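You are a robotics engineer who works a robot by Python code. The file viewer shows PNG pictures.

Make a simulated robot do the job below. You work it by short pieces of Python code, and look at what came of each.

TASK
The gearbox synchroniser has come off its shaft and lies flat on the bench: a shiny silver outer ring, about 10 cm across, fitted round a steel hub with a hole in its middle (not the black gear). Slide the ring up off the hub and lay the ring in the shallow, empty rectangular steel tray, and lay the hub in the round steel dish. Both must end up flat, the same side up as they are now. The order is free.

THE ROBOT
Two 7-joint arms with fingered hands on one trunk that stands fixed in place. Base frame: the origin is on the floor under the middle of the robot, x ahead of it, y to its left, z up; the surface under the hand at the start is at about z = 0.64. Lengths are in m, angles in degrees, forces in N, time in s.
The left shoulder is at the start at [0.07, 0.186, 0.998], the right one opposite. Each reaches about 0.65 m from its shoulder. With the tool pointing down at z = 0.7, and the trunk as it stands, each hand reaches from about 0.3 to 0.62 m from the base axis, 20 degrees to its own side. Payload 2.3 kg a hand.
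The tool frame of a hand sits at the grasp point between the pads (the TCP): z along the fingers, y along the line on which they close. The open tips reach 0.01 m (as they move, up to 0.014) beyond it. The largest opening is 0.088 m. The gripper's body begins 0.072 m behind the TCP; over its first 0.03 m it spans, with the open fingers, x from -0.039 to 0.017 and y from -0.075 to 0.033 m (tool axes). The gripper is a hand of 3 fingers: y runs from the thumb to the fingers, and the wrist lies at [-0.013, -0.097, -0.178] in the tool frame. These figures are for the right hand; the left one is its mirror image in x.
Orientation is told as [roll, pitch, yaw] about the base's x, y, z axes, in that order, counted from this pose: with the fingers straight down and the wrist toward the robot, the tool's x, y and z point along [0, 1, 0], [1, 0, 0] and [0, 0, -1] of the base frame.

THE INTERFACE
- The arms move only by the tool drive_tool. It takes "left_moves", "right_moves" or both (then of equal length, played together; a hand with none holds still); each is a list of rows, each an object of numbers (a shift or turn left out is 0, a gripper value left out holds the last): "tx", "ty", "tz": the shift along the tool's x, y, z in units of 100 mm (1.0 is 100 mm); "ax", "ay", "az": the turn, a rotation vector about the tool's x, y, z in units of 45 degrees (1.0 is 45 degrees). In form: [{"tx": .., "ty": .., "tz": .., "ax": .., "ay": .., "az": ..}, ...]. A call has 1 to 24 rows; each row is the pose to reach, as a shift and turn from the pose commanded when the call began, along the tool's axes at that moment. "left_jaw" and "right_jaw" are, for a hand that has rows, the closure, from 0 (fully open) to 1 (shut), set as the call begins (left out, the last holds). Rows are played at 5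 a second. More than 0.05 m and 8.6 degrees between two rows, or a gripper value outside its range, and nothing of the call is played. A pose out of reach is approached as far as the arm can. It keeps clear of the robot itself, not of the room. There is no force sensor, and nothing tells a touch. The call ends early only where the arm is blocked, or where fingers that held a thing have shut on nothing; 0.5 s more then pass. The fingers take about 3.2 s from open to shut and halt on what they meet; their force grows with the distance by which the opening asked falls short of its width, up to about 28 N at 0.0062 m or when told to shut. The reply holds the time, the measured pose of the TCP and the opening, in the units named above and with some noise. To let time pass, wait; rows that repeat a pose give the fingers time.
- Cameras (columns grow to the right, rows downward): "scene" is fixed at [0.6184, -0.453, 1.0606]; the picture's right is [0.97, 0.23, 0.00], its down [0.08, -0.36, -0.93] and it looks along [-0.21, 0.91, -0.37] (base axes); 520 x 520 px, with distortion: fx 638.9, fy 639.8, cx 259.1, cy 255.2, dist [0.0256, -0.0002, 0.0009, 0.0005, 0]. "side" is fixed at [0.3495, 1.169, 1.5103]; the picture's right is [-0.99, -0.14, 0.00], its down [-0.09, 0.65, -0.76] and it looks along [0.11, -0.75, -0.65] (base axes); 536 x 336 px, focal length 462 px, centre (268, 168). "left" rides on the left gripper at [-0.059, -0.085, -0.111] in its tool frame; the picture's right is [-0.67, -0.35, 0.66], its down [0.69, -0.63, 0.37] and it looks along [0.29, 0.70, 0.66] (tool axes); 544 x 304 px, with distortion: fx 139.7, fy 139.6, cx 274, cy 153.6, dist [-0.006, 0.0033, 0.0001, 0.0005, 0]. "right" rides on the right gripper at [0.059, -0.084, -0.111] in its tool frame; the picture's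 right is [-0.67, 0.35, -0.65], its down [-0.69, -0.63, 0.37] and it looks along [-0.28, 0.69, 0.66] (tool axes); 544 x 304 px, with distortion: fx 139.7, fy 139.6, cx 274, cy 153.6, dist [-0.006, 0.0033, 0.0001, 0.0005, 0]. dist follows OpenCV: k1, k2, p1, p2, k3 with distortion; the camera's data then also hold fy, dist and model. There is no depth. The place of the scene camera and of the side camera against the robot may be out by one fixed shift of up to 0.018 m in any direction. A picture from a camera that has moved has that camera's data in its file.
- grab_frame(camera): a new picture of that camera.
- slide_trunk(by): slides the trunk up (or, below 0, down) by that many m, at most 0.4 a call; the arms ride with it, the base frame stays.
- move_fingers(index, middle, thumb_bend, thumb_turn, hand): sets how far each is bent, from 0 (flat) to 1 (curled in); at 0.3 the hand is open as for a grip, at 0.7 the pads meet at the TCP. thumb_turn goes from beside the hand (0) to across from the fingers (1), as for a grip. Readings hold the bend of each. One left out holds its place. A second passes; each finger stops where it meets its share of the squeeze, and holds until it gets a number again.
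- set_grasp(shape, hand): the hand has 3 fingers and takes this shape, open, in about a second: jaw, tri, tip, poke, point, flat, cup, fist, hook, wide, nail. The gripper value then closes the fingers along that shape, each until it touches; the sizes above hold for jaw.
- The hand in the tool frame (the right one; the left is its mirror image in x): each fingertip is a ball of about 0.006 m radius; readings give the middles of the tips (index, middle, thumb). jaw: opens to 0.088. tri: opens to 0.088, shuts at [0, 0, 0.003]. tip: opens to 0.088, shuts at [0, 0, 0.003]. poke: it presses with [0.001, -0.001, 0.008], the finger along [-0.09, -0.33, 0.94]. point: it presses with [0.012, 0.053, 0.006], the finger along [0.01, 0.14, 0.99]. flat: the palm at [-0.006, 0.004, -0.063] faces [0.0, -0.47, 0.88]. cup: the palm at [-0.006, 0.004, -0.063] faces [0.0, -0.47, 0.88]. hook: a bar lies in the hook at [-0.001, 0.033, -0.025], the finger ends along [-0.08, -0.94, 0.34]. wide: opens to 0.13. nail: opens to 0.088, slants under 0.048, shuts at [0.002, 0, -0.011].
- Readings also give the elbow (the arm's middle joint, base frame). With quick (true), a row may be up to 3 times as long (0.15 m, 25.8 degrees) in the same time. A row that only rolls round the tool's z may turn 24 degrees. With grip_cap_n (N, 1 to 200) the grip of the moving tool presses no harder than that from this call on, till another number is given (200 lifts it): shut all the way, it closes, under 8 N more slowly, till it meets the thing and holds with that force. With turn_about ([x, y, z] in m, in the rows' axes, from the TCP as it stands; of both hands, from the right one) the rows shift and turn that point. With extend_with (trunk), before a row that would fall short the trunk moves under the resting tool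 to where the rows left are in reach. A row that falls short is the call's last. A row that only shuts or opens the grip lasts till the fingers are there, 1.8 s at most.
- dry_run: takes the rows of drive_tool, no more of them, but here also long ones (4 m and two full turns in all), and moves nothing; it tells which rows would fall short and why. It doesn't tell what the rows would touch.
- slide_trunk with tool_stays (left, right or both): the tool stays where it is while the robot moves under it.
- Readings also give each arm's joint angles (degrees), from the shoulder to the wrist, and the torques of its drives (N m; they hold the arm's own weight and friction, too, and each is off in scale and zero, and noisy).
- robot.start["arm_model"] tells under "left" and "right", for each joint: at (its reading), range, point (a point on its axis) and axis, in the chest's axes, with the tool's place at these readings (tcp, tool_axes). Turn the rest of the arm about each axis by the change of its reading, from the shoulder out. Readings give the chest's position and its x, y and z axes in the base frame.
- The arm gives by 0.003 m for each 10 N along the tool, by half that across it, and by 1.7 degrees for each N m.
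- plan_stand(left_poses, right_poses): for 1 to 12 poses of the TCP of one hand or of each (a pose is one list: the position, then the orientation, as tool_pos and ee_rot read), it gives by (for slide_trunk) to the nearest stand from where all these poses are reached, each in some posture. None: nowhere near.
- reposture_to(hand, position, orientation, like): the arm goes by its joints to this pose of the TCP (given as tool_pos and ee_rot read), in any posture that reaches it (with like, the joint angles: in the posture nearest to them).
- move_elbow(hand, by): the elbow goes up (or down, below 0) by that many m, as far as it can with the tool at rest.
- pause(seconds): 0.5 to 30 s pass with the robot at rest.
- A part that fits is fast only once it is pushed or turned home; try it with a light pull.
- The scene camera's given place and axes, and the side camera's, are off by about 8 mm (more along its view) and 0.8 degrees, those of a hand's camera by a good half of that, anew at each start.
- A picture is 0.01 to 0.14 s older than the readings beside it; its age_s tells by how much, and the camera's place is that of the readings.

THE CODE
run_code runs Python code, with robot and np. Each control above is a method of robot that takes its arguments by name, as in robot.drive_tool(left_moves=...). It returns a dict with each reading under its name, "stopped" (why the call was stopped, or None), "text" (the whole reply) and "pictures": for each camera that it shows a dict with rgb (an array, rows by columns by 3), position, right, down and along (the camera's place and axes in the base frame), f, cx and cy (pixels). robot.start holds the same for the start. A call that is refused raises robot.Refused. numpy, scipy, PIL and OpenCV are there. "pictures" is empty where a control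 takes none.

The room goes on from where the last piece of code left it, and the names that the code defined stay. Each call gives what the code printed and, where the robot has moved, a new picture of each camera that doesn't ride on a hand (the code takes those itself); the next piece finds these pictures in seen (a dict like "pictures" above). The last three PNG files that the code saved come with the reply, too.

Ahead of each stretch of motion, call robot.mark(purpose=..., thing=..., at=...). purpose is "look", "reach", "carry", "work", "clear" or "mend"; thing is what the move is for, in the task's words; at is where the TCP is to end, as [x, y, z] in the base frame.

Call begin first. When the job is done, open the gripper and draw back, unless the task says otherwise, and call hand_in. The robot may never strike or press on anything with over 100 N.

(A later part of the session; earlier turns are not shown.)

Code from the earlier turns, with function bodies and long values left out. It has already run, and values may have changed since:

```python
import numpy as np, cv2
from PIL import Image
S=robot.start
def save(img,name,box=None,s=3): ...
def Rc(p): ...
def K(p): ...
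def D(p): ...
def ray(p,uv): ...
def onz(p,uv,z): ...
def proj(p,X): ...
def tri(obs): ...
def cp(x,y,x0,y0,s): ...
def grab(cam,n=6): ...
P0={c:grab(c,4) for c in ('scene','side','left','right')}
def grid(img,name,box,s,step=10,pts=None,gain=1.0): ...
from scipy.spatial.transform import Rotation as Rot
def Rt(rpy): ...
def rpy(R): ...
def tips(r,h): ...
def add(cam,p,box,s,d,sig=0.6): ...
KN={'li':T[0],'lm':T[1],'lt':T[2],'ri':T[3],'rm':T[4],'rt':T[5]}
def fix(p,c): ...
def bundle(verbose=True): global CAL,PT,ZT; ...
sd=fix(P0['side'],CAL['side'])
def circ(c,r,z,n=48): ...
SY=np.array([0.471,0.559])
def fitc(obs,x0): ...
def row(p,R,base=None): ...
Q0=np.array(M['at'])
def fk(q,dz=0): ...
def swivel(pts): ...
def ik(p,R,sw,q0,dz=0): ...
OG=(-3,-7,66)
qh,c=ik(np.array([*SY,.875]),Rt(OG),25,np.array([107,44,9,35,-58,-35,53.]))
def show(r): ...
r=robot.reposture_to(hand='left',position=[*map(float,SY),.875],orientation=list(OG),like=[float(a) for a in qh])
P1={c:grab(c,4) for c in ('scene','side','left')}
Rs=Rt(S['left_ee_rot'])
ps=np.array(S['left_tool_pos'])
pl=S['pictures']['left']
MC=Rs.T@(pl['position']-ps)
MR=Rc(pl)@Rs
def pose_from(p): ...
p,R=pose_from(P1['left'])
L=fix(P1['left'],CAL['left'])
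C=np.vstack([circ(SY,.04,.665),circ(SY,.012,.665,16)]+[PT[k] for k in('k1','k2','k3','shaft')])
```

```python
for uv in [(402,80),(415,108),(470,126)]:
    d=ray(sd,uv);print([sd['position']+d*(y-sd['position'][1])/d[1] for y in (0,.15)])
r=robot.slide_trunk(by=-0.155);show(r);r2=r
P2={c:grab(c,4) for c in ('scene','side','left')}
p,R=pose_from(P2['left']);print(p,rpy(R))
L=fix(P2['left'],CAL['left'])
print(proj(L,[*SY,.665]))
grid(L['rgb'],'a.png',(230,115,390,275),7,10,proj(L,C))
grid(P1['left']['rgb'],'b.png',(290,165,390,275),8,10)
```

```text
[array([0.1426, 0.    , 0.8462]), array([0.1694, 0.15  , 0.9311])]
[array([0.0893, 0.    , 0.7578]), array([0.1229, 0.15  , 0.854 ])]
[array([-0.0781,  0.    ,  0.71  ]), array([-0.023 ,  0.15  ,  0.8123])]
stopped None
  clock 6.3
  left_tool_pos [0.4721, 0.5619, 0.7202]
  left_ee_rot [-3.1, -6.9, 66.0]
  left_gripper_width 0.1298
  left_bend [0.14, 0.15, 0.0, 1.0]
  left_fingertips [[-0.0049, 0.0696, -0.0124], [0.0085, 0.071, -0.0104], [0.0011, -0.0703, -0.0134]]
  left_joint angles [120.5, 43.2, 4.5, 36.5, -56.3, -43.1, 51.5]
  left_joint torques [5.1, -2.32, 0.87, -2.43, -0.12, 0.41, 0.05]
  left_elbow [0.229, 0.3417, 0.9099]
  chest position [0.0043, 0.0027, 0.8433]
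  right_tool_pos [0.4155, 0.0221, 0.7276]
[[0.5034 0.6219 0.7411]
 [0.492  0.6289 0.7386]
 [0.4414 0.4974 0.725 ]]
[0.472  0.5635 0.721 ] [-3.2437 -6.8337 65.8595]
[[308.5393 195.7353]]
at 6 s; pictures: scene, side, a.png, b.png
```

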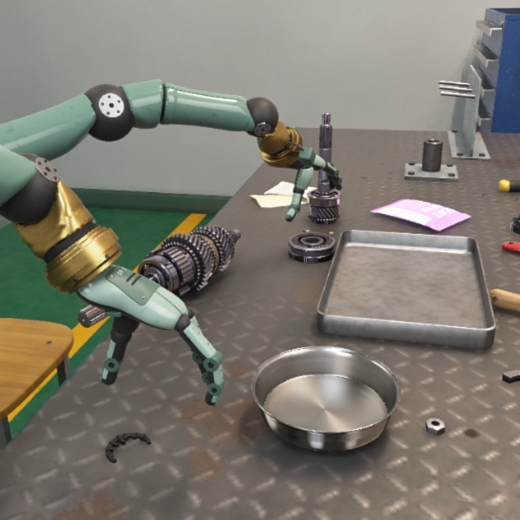

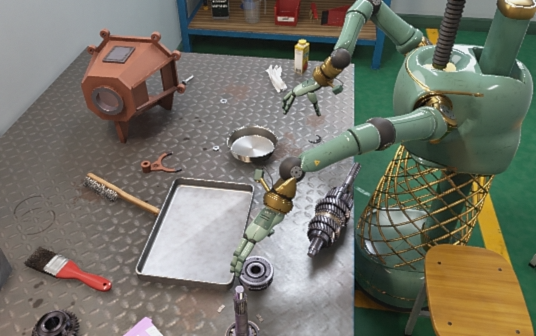

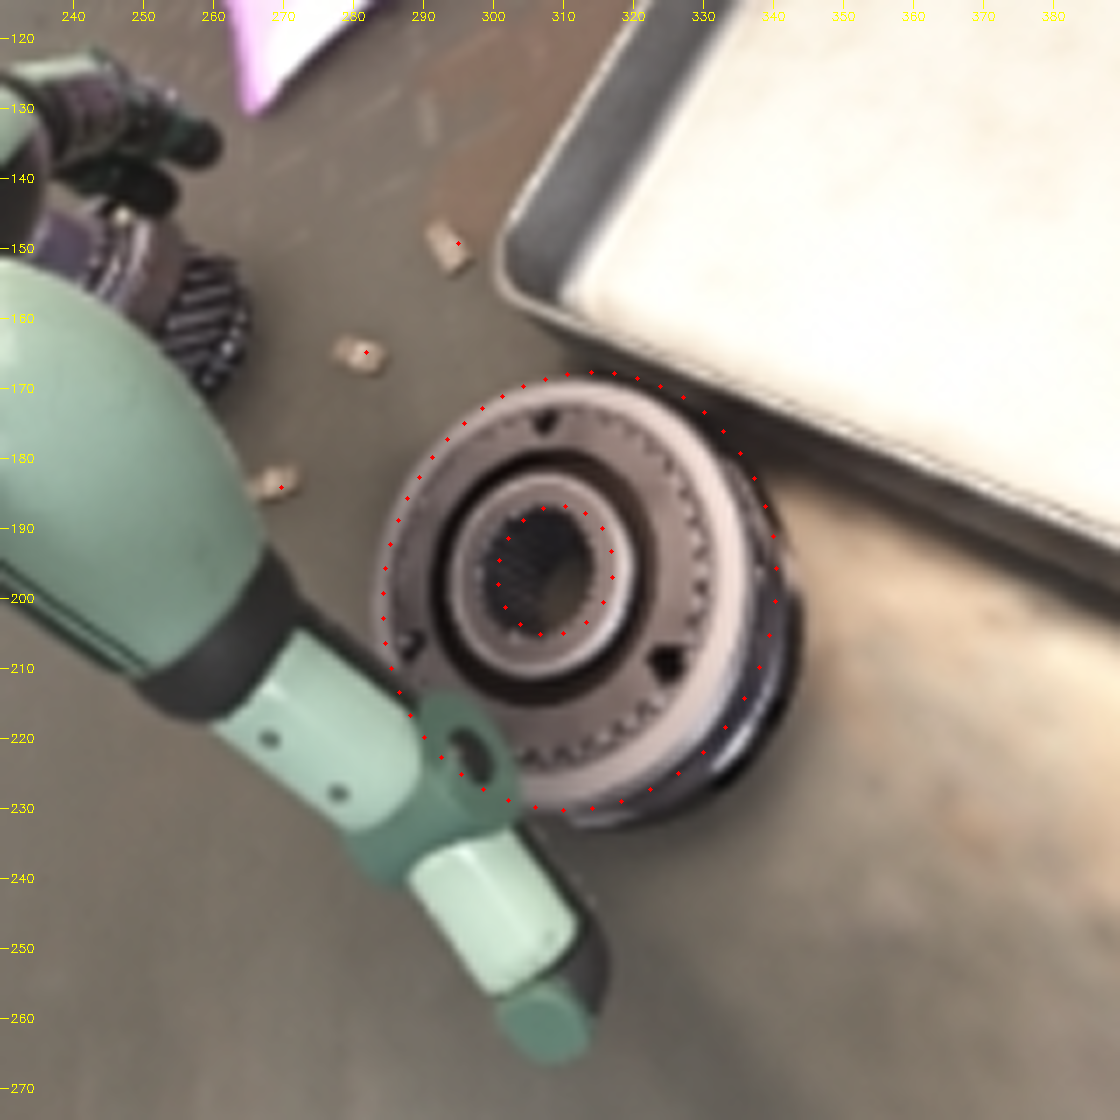

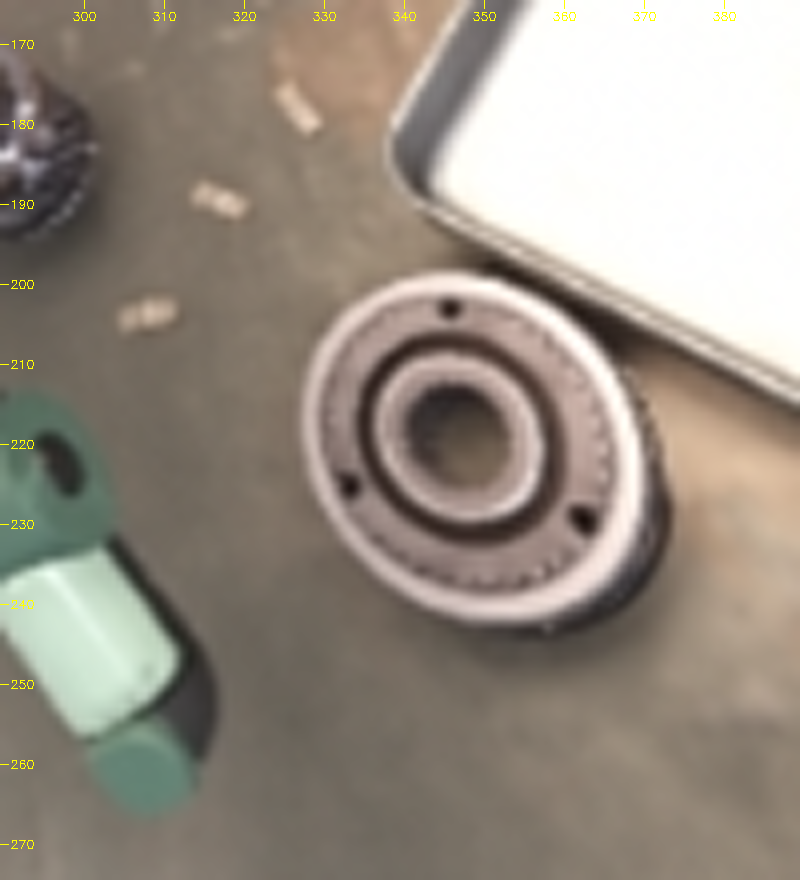

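```python
T2=tips(r2,'left');T1=tips(r2,'left')+[0,0,.155]
KN.update(li2=T2[0],lm2=T2[1],lt2=T2[2])
add('left',P2['left'],(230,115),7,dict(k1=(448,248),k3=(360,355),k2=(273,483),sync=(538,568),s1=(544,422),s2=(665,663),s3=(408,644),li2=(200,146),lm2=(157,194)),.4)
add('left',P1['left'],(290,165),8,dict(k1=(298,108),k3=(219,200),k2=(148,314),sync=(458,434),s1=(449,307),s2=(583,520),s3=(348,486)),.4)
add('side',P0['side'],(200,220),8,dict(s1=(344,431),s2=(461,311),s3=(529,454)),.4)
bundle()
sc=fix(P2['scene'],CAL['scene']);sd=fix(P2['side'],CAL['side']);L=fix(P2['left'],CAL['left']);L1=fix(P1['left'],CAL['left'])
o2=[cp(*a,230,115,7) for a in [(575,378),(480,410),(410,480),(373,590),(385,680),(560,808),(660,770),(730,680),(752,580),(725,470),(660,402)]]
o1=[cp(*a,290,165,8) for a in [(445,270),(350,305),(302,410),(335,525),(420,600),(510,622),(605,580),(643,470),(610,365),(535,295)]]
print('ring top',fitc([(L,u) for u in o2]+[(L1,u) for u in o1],[*SY,.665,.04]))
h2=[cp(*a,230,115,7) for a in [(560,410),(640,430),(697,510),(708,600),(670,710),(590,765),(530,768),(393,600),(420,505),(480,437)]]
print('hub r',[round(np.hypot(*(onz(L,u,PT['sync'][2])-PT['sync'])[:2]),4) for u in h2])
print('tray wall',[onz(L,cp(*a,230,115,7),.6695) for a in [(1100,548),(800,425),(600,345),(520,305),(497,260),(540,165)]])
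a=grid(sc['rgb'],None,(270,160,360,270),8,10,proj(sc,T2));b=grid(sd['rgb'],None,(210,190,300,300),8,10,proj(sd,T2))
Image.fromarray(np.hstack([a,b])).save('a.png')
```

```text
cost 18.940554741870827 zt 0.6413391135237441 0.001149677405525759
scene [0.0022 0.001  0.0274] [ 0.7932  0.2408 -0.5906]
side [-0.0021  0.0043 -0.0025] [ 0.1909  0.1064 -0.0323]
left [-0.0026  0.0005 -0.004 ] [0.3245 0.0216 0.0412]
right [ 0.0033  0.0029 -0.0047] [-0.0483 -0.0444 -0.1346]
c1 [0.3892 0.0438 0.6425] [0.0014 0.0016 0.0015]
c2 [0.3677 0.0122 0.6422] [0.0014 0.0016 0.0016]
dishc [0.5518 0.1197 0.6518] [0.0013 0.0016 0.0014]
fork [0.8328 0.247  0.6685] [0.0027 0.0021 0.0022]
k1 [0.5283 0.6526 0.6436] [0.0008 0.0014 0.0013]
k2 [0.4453 0.6619 0.6438] [0.0008 0.0014 0.0013]
k3 [0.4895 0.6606 0.6435] [0.0008 0.0016 0.0015]
nut [0.6612 0.1259 0.6491] [0.0017 0.0017 0.0015]
s1 [0.4949 0.575  0.6666] [0.0006 0.0011 0.0014]
s2 [0.4691 0.5298 0.6666] [0.0006 0.001  0.0015]
s3 [0.4431 0.5752 0.6667] [0.0006 0.0011 0.0014]
shaft [0.4652 0.7322 0.8437] [0.0013 0.0021 0.0016]
sync [0.4696 0.5591 0.6664] [0.0006 0.001  0.0012]
t_rust [0.4385 0.1914 0.6413] [0.002  0.0022 0.0012]
t_st1 [0.6966 0.1279 0.6414] [0.0018 0.0019 0.0012]
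t_st2 [0.7651 0.0867 0.6414] [0.0026 0.002  0.0012]
washer [ 0.6956 -0.136   0.6434] [0.0028 0.0027 0.0017]
ring top (array([0.4694, 0.5602, 0.6644, 0.0394]), np.float64(0.00030724316081347594))
hub r [np.float64(0.0321), np.float64(0.0323), np.float64(0.0316), np.float64(0.0322), np.float64(0.034), np.float64(0.0341), np.float64(0.0336), np.float64(0.0338), np.float64(0.0328), np.float64(0.0325)]
tray wall [array([0.5136, 0.4874, 0.6695]), array([0.5135, 0.5288, 0.6695]), array([0.5131, 0.5709, 0.6695]), array([0.5145, 0.5943, 0.6695]), array([0.5222, 0.6074, 0.6695]), array([0.5474, 0.6118, 0.6695])]
at 6 s; pictures: a.png
```

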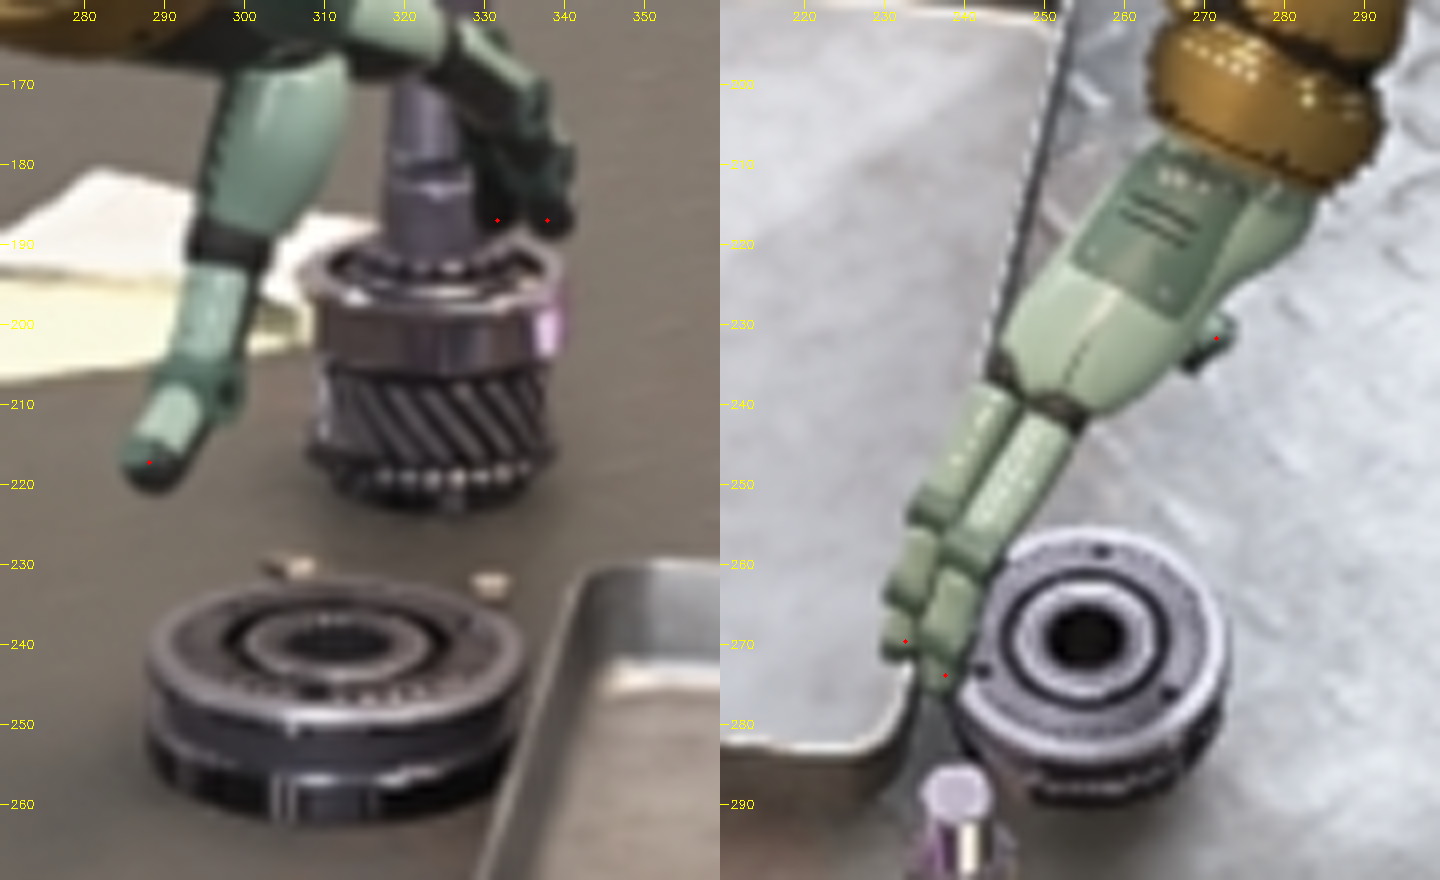

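```python
from scipy.spatial.transform import Slerp
SY=np.array([.4692,.560]);RGR=Rt(OG)
CMD=[np.array([.472,.562,.7203]),RGR]
def ease(n): 
    t=np.arange(1,n+1)/n;return .5*t+.5*(3*t**2-2*t**3)
def line(p,R,n,base=None):
    p0,Rb=base or CMD;sl=Slerp([0,1],Rot.from_matrix([Rb,R]))
    return [(p0+(np.array(p)-p0)*s,sl(min(s,1)).as_matrix()) for s in ease(n)]
def play(poses,dry=False,**kw):
    global CMD
    rows=[row(p,R) for p,R in poses]
    if dry:
        t=robot.dry_run(left_moves=rows)['text'];print(t);return t.startswith('every')
    r=robot.drive_tool(left_moves=rows,**kw);CMD=[np.array(poses[-1][0]),poses[-1][1]];show(r);print('cmd',CMD[0],rpy(CMD[1]));return r
G=np.r_[SY-(RGR@[.001,0,.003])[:2],.657];print(G)
if play(line(G,RGR,6),dry=True):
    r=play(line(G+[0,0,.025],RGR,4),left_jaw=.246)
    r3=r;P3={c:grab(c,3) for c in ('scene','side','left')}
    L=fix(P3['left'],CAL['left']);C=np.vstack([circ(SY,.0395,.665),circ(SY,.011,.666,16)])
    grid(L['rgb'],'a.png',(220,100,380,260),6,10,proj(L,np.vstack([C,tips(r,'left')])))
    print(pose_from(P3['left'])[0])
```

```text
[0.4698 0.5593 0.657 ]
every row is in reach
left fingertips at the last pose, as now bent (base frame): [[0.5, 0.617, 0.677], [0.488, 0.623, 0.676], [0.439, 0.491, 0.661]]
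stopped None
  clock 7.7
  left_tool_pos [0.4704, 0.5593, 0.6818]
  left_ee_rot [-3.1, -7.0, 66.0]
  left_gripper_width 0.0974
  left_bend [0.28, 0.27, 0.14, 0.98]
  left_fingertips [[-0.0053, 0.0539, 0.0001], [0.0084, 0.0554, 0.0018], [-0.0001, -0.0555, -0.0004]]
  left_joint angles [118.5, 43.1, 0.3, 43.5, -58.4, -35.4, 59.7]
  left_joint torques [5.22, -2.34, 0.78, -2.51, -0.13, 0.21, -0.02]
  left_elbow [0.2297, 0.3403, 0.8996]
  chest position [0.0044, 0.0027, 0.8433]
  right_tool_pos [0.4156, 0.0221, 0.7272]
[[0.497  0.606  0.6886]
 [0.4853 0.6132 0.6863]
 [0.448  0.5089 0.6754]]
cmd [0.4698 0.5593 0.682 ] [-3. -7. 66.]
[0.4688 0.5594 0.6819]
at 8 s; pictures: scene, side, a.png
```

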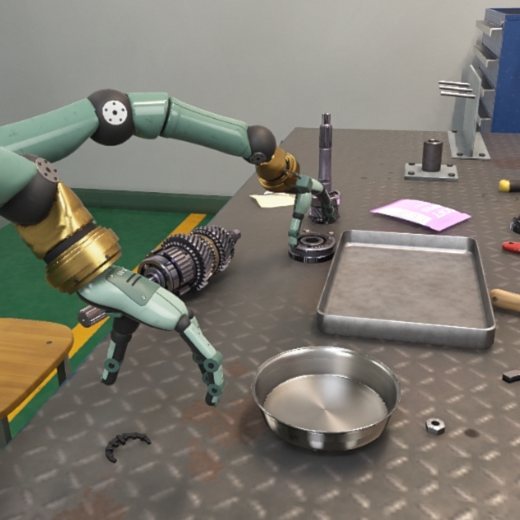

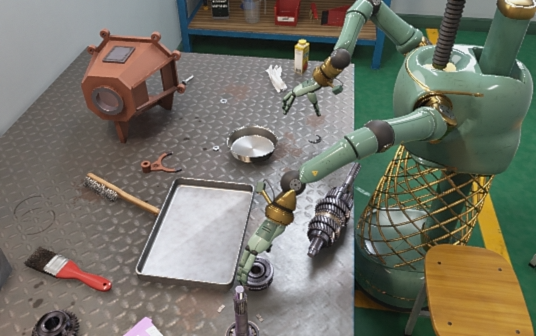

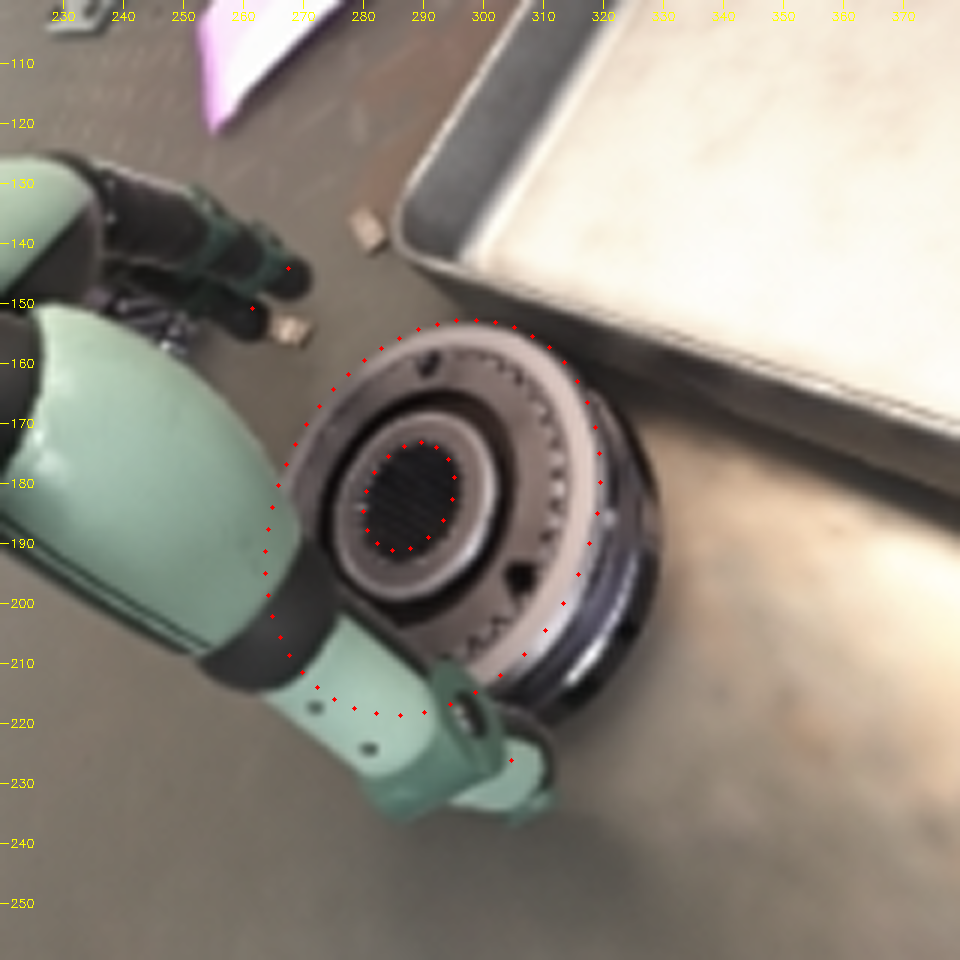

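```python
def arc(c,r,z,a0,a1,n):
    t=np.radians(np.linspace(a0,a1,n));return np.c_[c[0]+r*np.cos(t),c[1]+r*np.sin(t),np.full(n,z)]
C=np.vstack([arc(SY,.0395,z,-90,-30,4) for z in np.arange(.641,.666,.004)])
a=grid(L['rgb'],None,(290,165,340,225),14,10,proj(L,C),gain=1.4)
sc0=fix(P0['scene'],CAL['scene'])
C=np.vstack([arc(SY,.0395,z,-170,-50,5) for z in np.arange(.641,.666,.004)])
b=grid(sc0['rgb'],None,(282,215,340,275),14,10,proj(sc0,C),gain=1.4)
Image.fromarray(np.hstack([a,b])).save('a.png')
for o in [(-3,-5,65),(-2,-5,63),(-2,-4,63),(0,-5,62),(0,-4,62),(-2,-3,62)]:
    R=Rt(o);w=G+R@np.array([.013,-.097,-.178])
    print(o,np.hypot(*(w[:2]-[.07,.1865])));play(line(G,R,3)+[(G+[0,0,.02],R),(G+[0,0,.045],R)],dry=True)
```

```text
(-3, -5, 65) 0.43493551617122406
every row is in reach
left fingertips at the last pose, as now bent (base frame): [[0.496, 0.603, 0.707], [0.484, 0.61, 0.705], [0.445, 0.507, 0.698]]
(-2, -5, 63) 0.4352399763008484
every row is in reach
left fingertips at the last pose, as now bent (base frame): [[0.498, 0.602, 0.707], [0.486, 0.609, 0.705], [0.444, 0.507, 0.698]]
(-2, -4, 63) 0.4379675765134874
every row is in reach
left fingertips at the last pose, as now bent (base frame): [[0.498, 0.602, 0.706], [0.486, 0.609, 0.704], [0.444, 0.507, 0.699]]
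(0, -5, 62) 0.43707472587304375
every row is in reach
left fingertips at the last pose, as now bent (base frame): [[0.498, 0.601, 0.706], [0.487, 0.609, 0.705], [0.443, 0.508, 0.698]]
(0, -4, 62) 0.43982108075368104
every row is in reach
left fingertips at the last pose, as now bent (base frame): [[0.498, 0.602, 0.705], [0.487, 0.609, 0.705], [0.443, 0.508, 0.699]]
(-2, -3, 62) 0.44035341756910285
every row is in reach
left fingertips at the last pose, as now bent (base frame): [[0.498, 0.602, 0.705], [0.487, 0.609, 0.703], [0.443, 0.508, 0.7]]
at 8 s; pictures: scene, side, a.png
```

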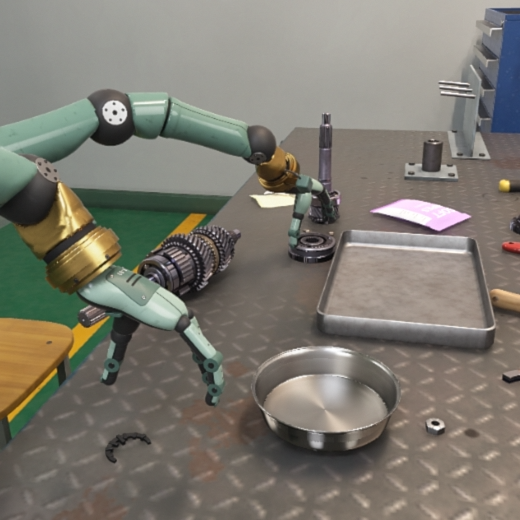

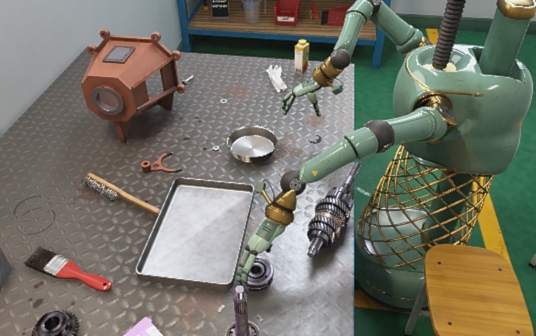

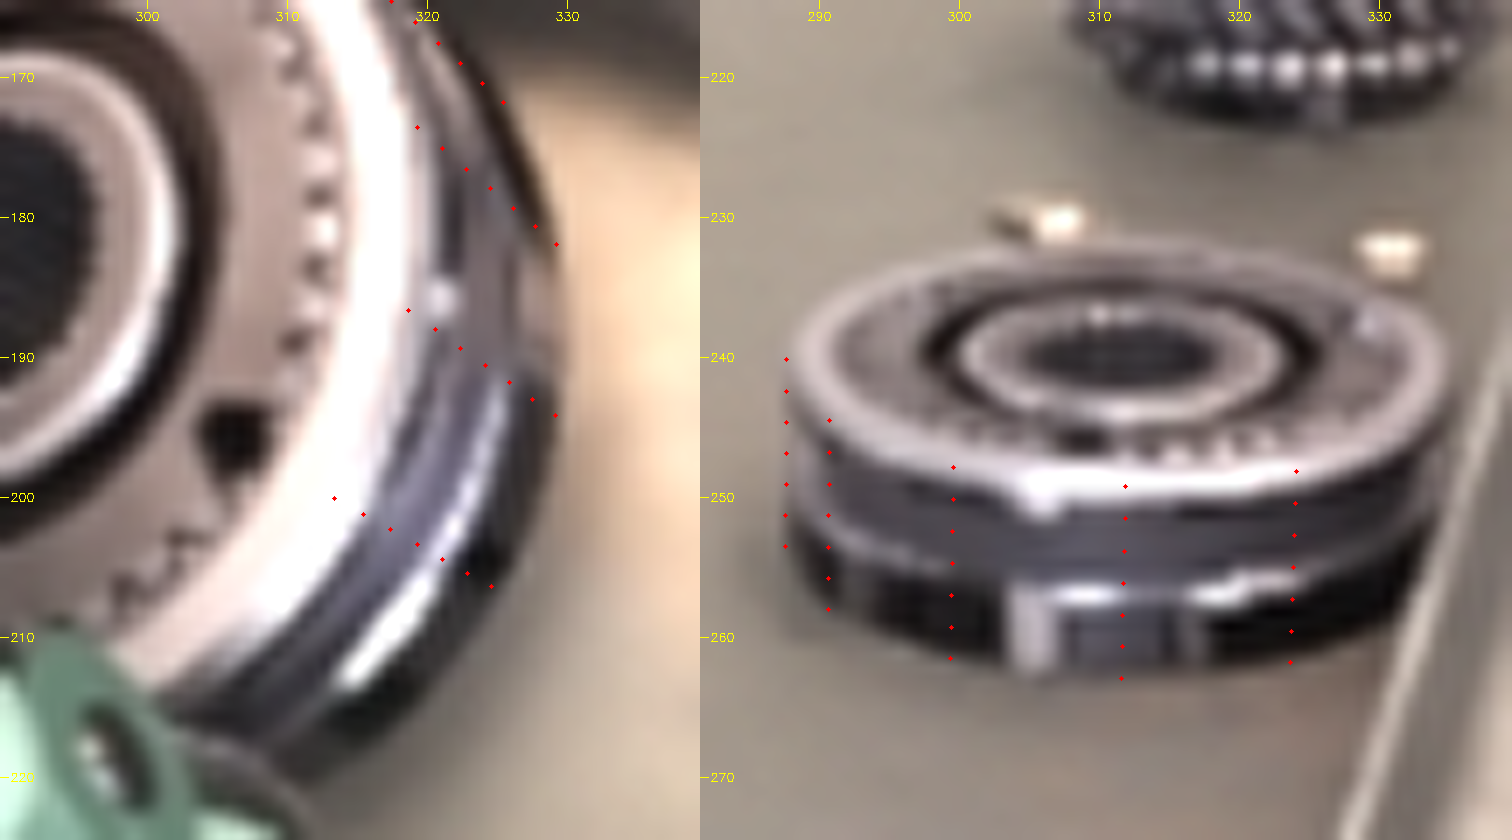

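```python
OG=(-2,-4,64);RGR=Rt(OG)
G=np.r_[SY-(RGR@[.001,0,.003])[:2],.659]
if play(line(G,RGR,3)+[(G+[0,0,.045],RGR)],dry=True):
    r=play(line(G,RGR,4))
    if r['stopped'] is None and np.linalg.norm(np.array(r['left_tool_pos'])-G)<.003:
        r=play([(G,RGR)],left_jaw=1.0,grip_cap_n=16)
def look(name='a.png',boxes=((220,100,380,260),(265,190,365,290),(205,210,305,310)),pts=None,n=3):
    P={c:grab(c,n) for c in ('left','scene','side')};F={c:fix(P[c],CAL[c]) for c in P};ims=[]
    for c,b in zip(P,boxes):
        s=max(1,round(600/(b[3]-b[1])));im=grid(P[c]['rgb'],None,b,s,20,None if pts is None else proj(F[c],pts))
        print(c,b,'scale',s,'x offset',sum(i.shape[1] for i in ims));ims.append(im)
    H=max(i.shape[0] for i in ims)
    Image.fromarray(np.hstack([np.pad(i,((0,H-i.shape[0]),(0,0),(0,0))) for i in ims])).save(name);return F
F4=look();r4=r
```

```text
every row is in reach
left fingertips at the last pose, as now bent (base frame): [[0.497, 0.603, 0.708], [0.485, 0.61, 0.706], [0.445, 0.507, 0.701]]
stopped None
  clock 9.1
  left_tool_pos [0.4704, 0.5584, 0.6584]
  left_ee_rot [-1.7, -3.8, 64.2]
  left_gripper_width 0.0968
  left_bend [0.27, 0.27, 0.18, 0.97]
  left_fingertips [[-0.0052, 0.0546, 0.0], [0.0096, 0.0542, -0.0003], [-0.0001, -0.0555, -0.0004]]
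  left_joint angles [108.5, 44.4, 9.1, 32.5, -52.2, -39.0, 48.7]
  left_joint torques [5.63, -1.54, 0.44, -2.14, -0.13, 0.32, 0.04]
  left_elbow [0.234, 0.3425, 0.872]
  chest position [0.0045, 0.0027, 0.8433]
  right_tool_pos [0.4156, 0.0221, 0.7272]
[[0.4988 0.6052 0.6622]
 [0.4853 0.6113 0.662 ]
 [0.4464 0.5085 0.6551]]
cmd [0.4699 0.5594 0.659 ] [-2. -4. 64.]
stopped None
  clock 11.2
  left_tool_pos [0.47, 0.558, 0.6584]
  left_ee_rot [-1.8, -3.6, 64.3]
  left_gripper_width 0.073
  left_bend [0.38, 0.39, 0.35, 0.98]
  left_fingertips [[-0.0063, 0.0417, 0.003], [0.0104, 0.0393, 0.0035], [0.0, -0.046, 0.0032]]
  left_joint angles [108.5, 44.5, 9.2, 32.5, -52.0, -39.3, 48.4]
  left_joint torques [5.01, -1.28, 0.62, -2.25, -0.08, 0.26, -0.04]
  left_elbow [0.237, 0.3423, 0.8742]
  chest position [0.0046, 0.0029, 0.8433]
  right_tool_pos [0.4156, 0.0221, 0.7272]
[[0.4939 0.5929 0.6582]
 [0.4778 0.598  0.6571]
 [0.4503 0.5168 0.6523]]
cmd [0.4699 0.5594 0.659 ] [-2. -4. 64.]
left (220, 100, 380, 260) scale 4 x offset 0
scene (265, 190, 365, 290) scale 6 x offset 640
side (205, 210, 305, 310) scale 6 x offset 1240
at 11 s; pictures: scene, side, a.png
```

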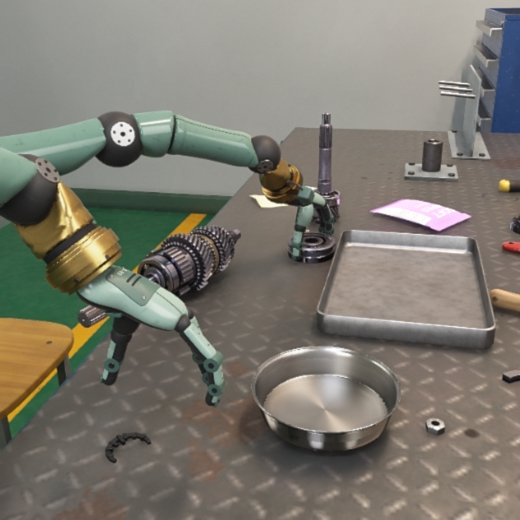

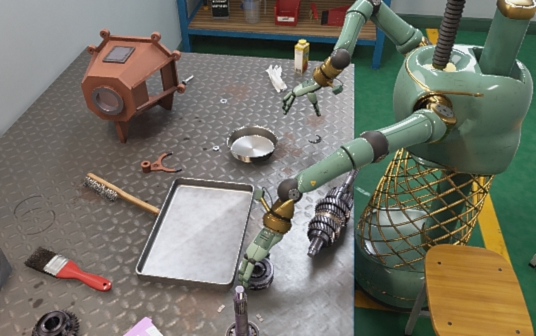

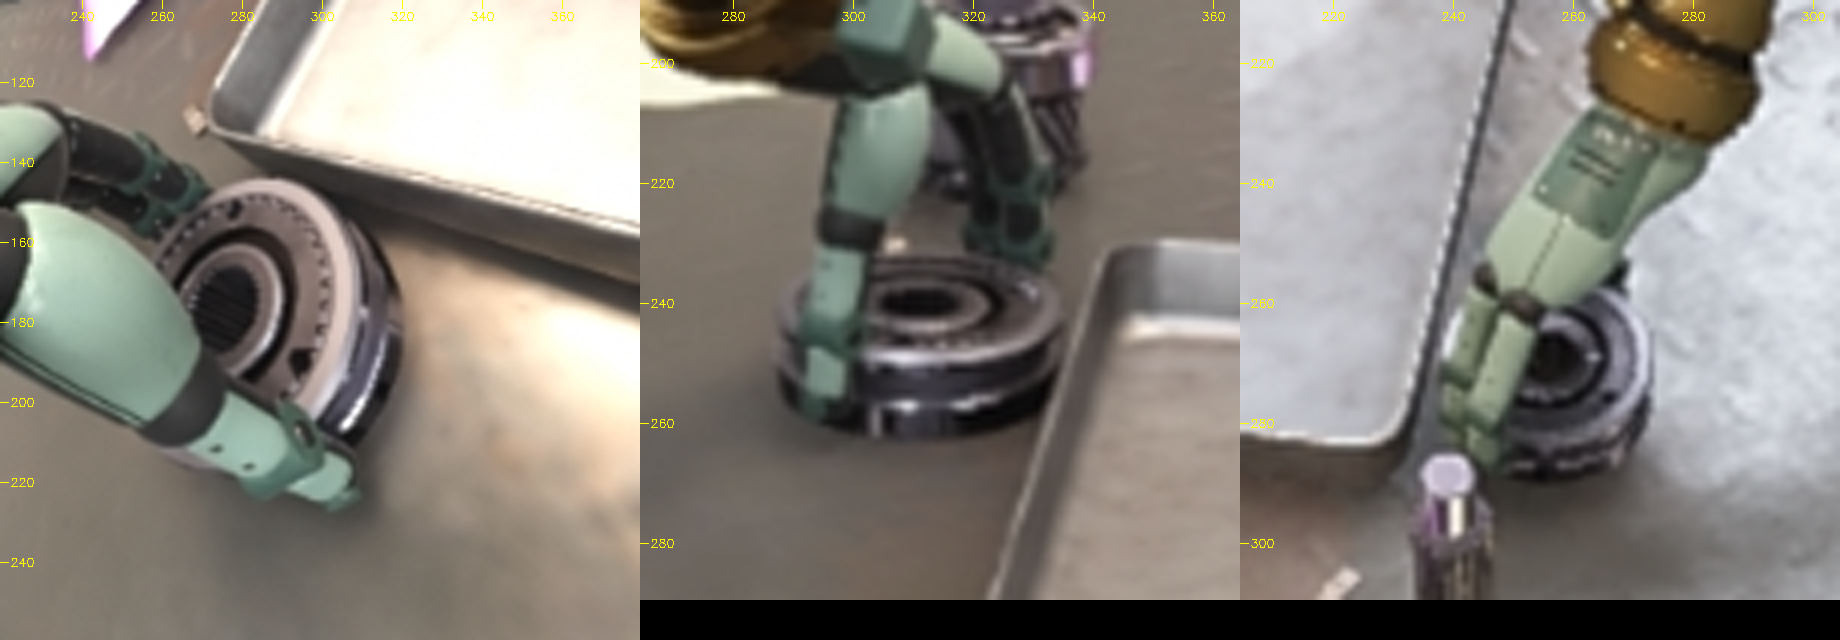

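```python
robot.mark(purpose='work',thing='silver outer ring, slid up off the hub',at=[float(a) for a in G+[0,0,.048]])
r=play(line(G+[0,0,.013],RGR,4))
F5=look()
```

```text
stopped None
  clock 12.4
  left_tool_pos [0.471, 0.5582, 0.6752]
  left_ee_rot [-2.0, -3.7, 64.3]
  left_gripper_width 0.073
  left_bend [0.41, 0.42, 0.33, 0.99]
  left_fingertips [[-0.0051, 0.0368, 0.0037], [0.0083, 0.0371, 0.0034], [0.0003, -0.0434, 0.0032]]
  left_joint angles [110.8, 44.4, 9.2, 31.8, -51.8, -41.5, 46.7]
  left_joint torques [1.38, -0.28, 0.44, 1.38, 0.33, -0.86, -0.1]
  left_elbow [0.234, 0.3428, 0.8808]
  chest position [0.0023, 0.0018, 0.8429]
  right_tool_pos [0.415, 0.0216, 0.7271]
[[0.4917 0.5892 0.6741]
 [0.4798 0.5953 0.6739]
 [0.4521 0.5194 0.6692]]
cmd [0.4699 0.5594 0.672 ] [-2. -4. 64.]
left (220, 100, 380, 260) scale 4 x offset 0
scene (265, 190, 365, 290) scale 6 x offset 640
side (205, 210, 305, 310) scale 6 x offset 1240
at 12 s; pictures: scene, side, a.png
```

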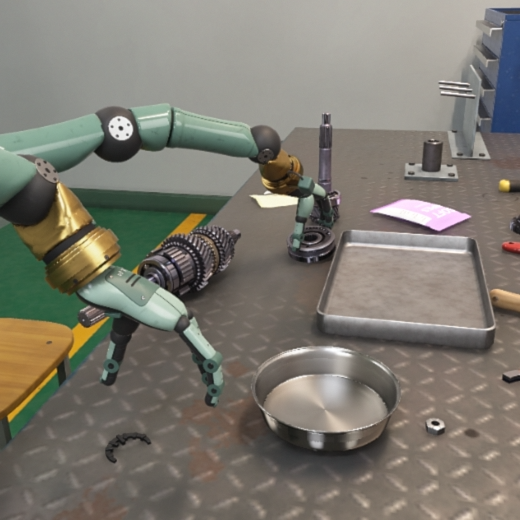

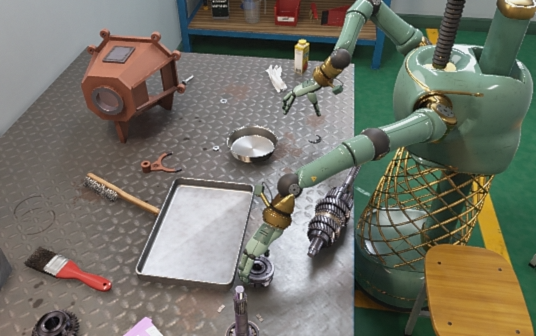

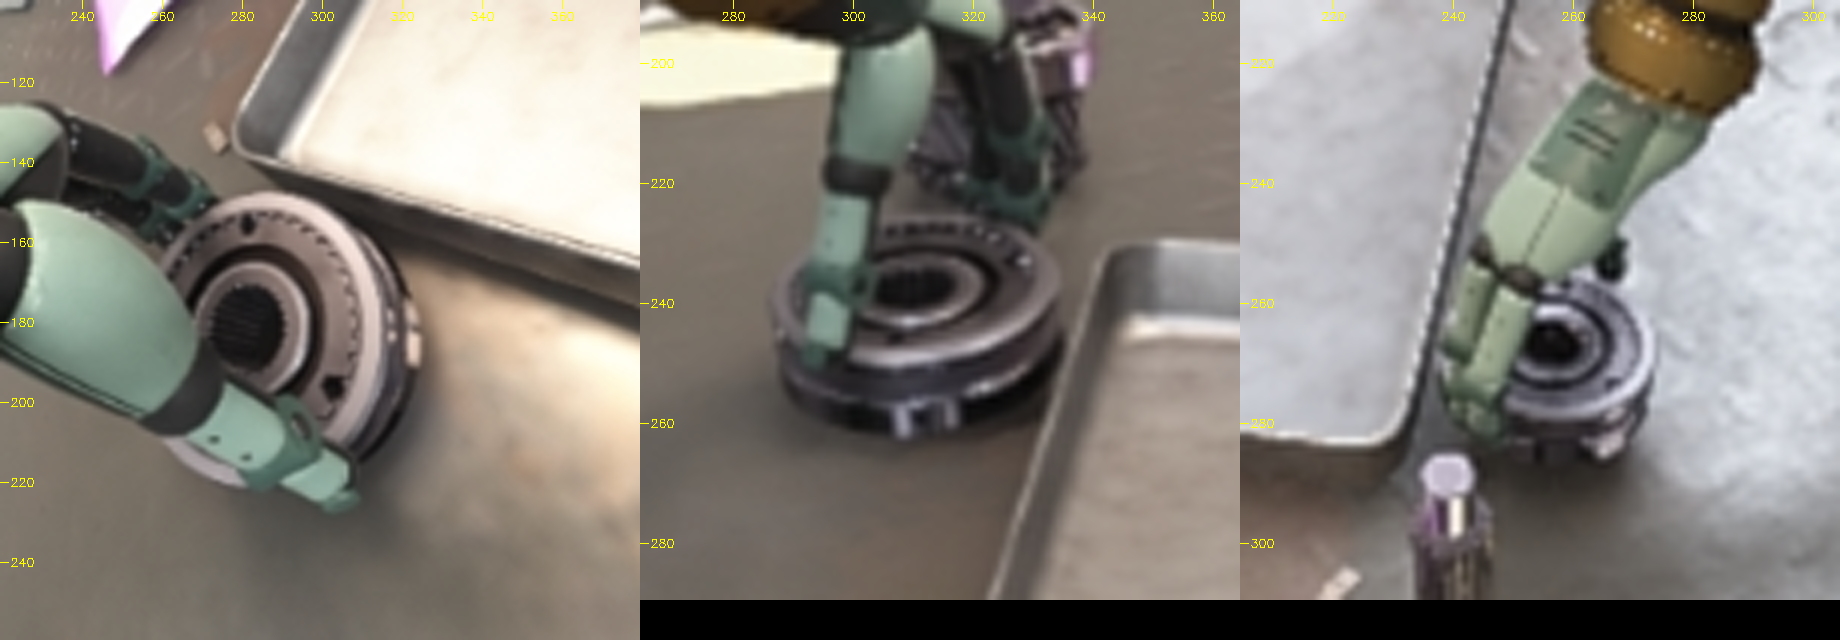

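```python
r5=r
b=(255,170,335,250)
ims=[grid(p['rgb'],None,b,6,10) for p in (P0['left'],P3['left'],F4['left'],F5['left'])]
Image.fromarray(np.vstack([np.hstack(ims[:2]),np.hstack(ims[2:])])).save('a.png')
b=(235,120,335,235)
Image.fromarray(np.hstack([grid(p['left']['rgb'],None,b,8,10,gain=1.3) for p in (F4,F5)])).save('b.png')
Image.fromarray(np.vstack([np.hstack([grid(p['scene']['rgb'],None,(280,212,345,268),10,10,gain=1.4),grid(p['side']['rgb'],None,(222,242,287,298),10,10)]) for p in (F4,F5)])).save('c.png')
print(r5['text'])
```

```text
clock: 12.4
left_tool_pos: [0.471, 0.5582, 0.6752]
left_ee_rot: [-2.0, -3.7, 64.3]
left_gripper_width: 0.073
left_shape: wide
left_bend: [0.41, 0.42, 0.33, 0.99]
left_fingertips: [[-0.0051, 0.0368, 0.0037], [0.0083, 0.0371, 0.0034], [0.0003, -0.0434, 0.0032]]
left_joint angles: [110.8, 44.4, 9.2, 31.8, -51.8, -41.5, 46.7]
left_joint torques: [1.38, -0.28, 0.44, 1.38, 0.33, -0.86, -0.1]
left_elbow: [0.234, 0.3428, 0.8808]
right_tool_pos: [0.415, 0.0216, 0.7271]
right_ee_rot: [-0.1, 0.0, 0.0]
right_gripper_width: 0.0879
right_shape: jaw
right_bend: [0.3, 0.3, 0.3, 0.97]
right_fingertips: [[0.0046, 0.0489, 0.0018], [-0.0088, 0.05, 0.0039], [-0.0004, -0.0498, 0.0016]]
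right_joint angles: [132.4, 2.7, 60.0, 100.3, 90.0, 59.8, -83.9]
right_joint torques: [7.36, 1.26, 1.77, -2.3, -0.45, -0.01, 0.09]
right_elbow: [0.2462, -0.1777, 0.9851]
left joints allow a turn about the tool's z of: [30.0, -10.0]
trunk travel left (down, up): [-0.401, 0.439]
chest position: [0.0023, 0.0018, 0.8429]
chest axes: [[1.0, -0.0002, -0.0047], [0.0001, 1.0, -0.0022], [0.0047, 0.0022, 1.0]]
at 12 s; pictures: a.png, b.png, c.png
```

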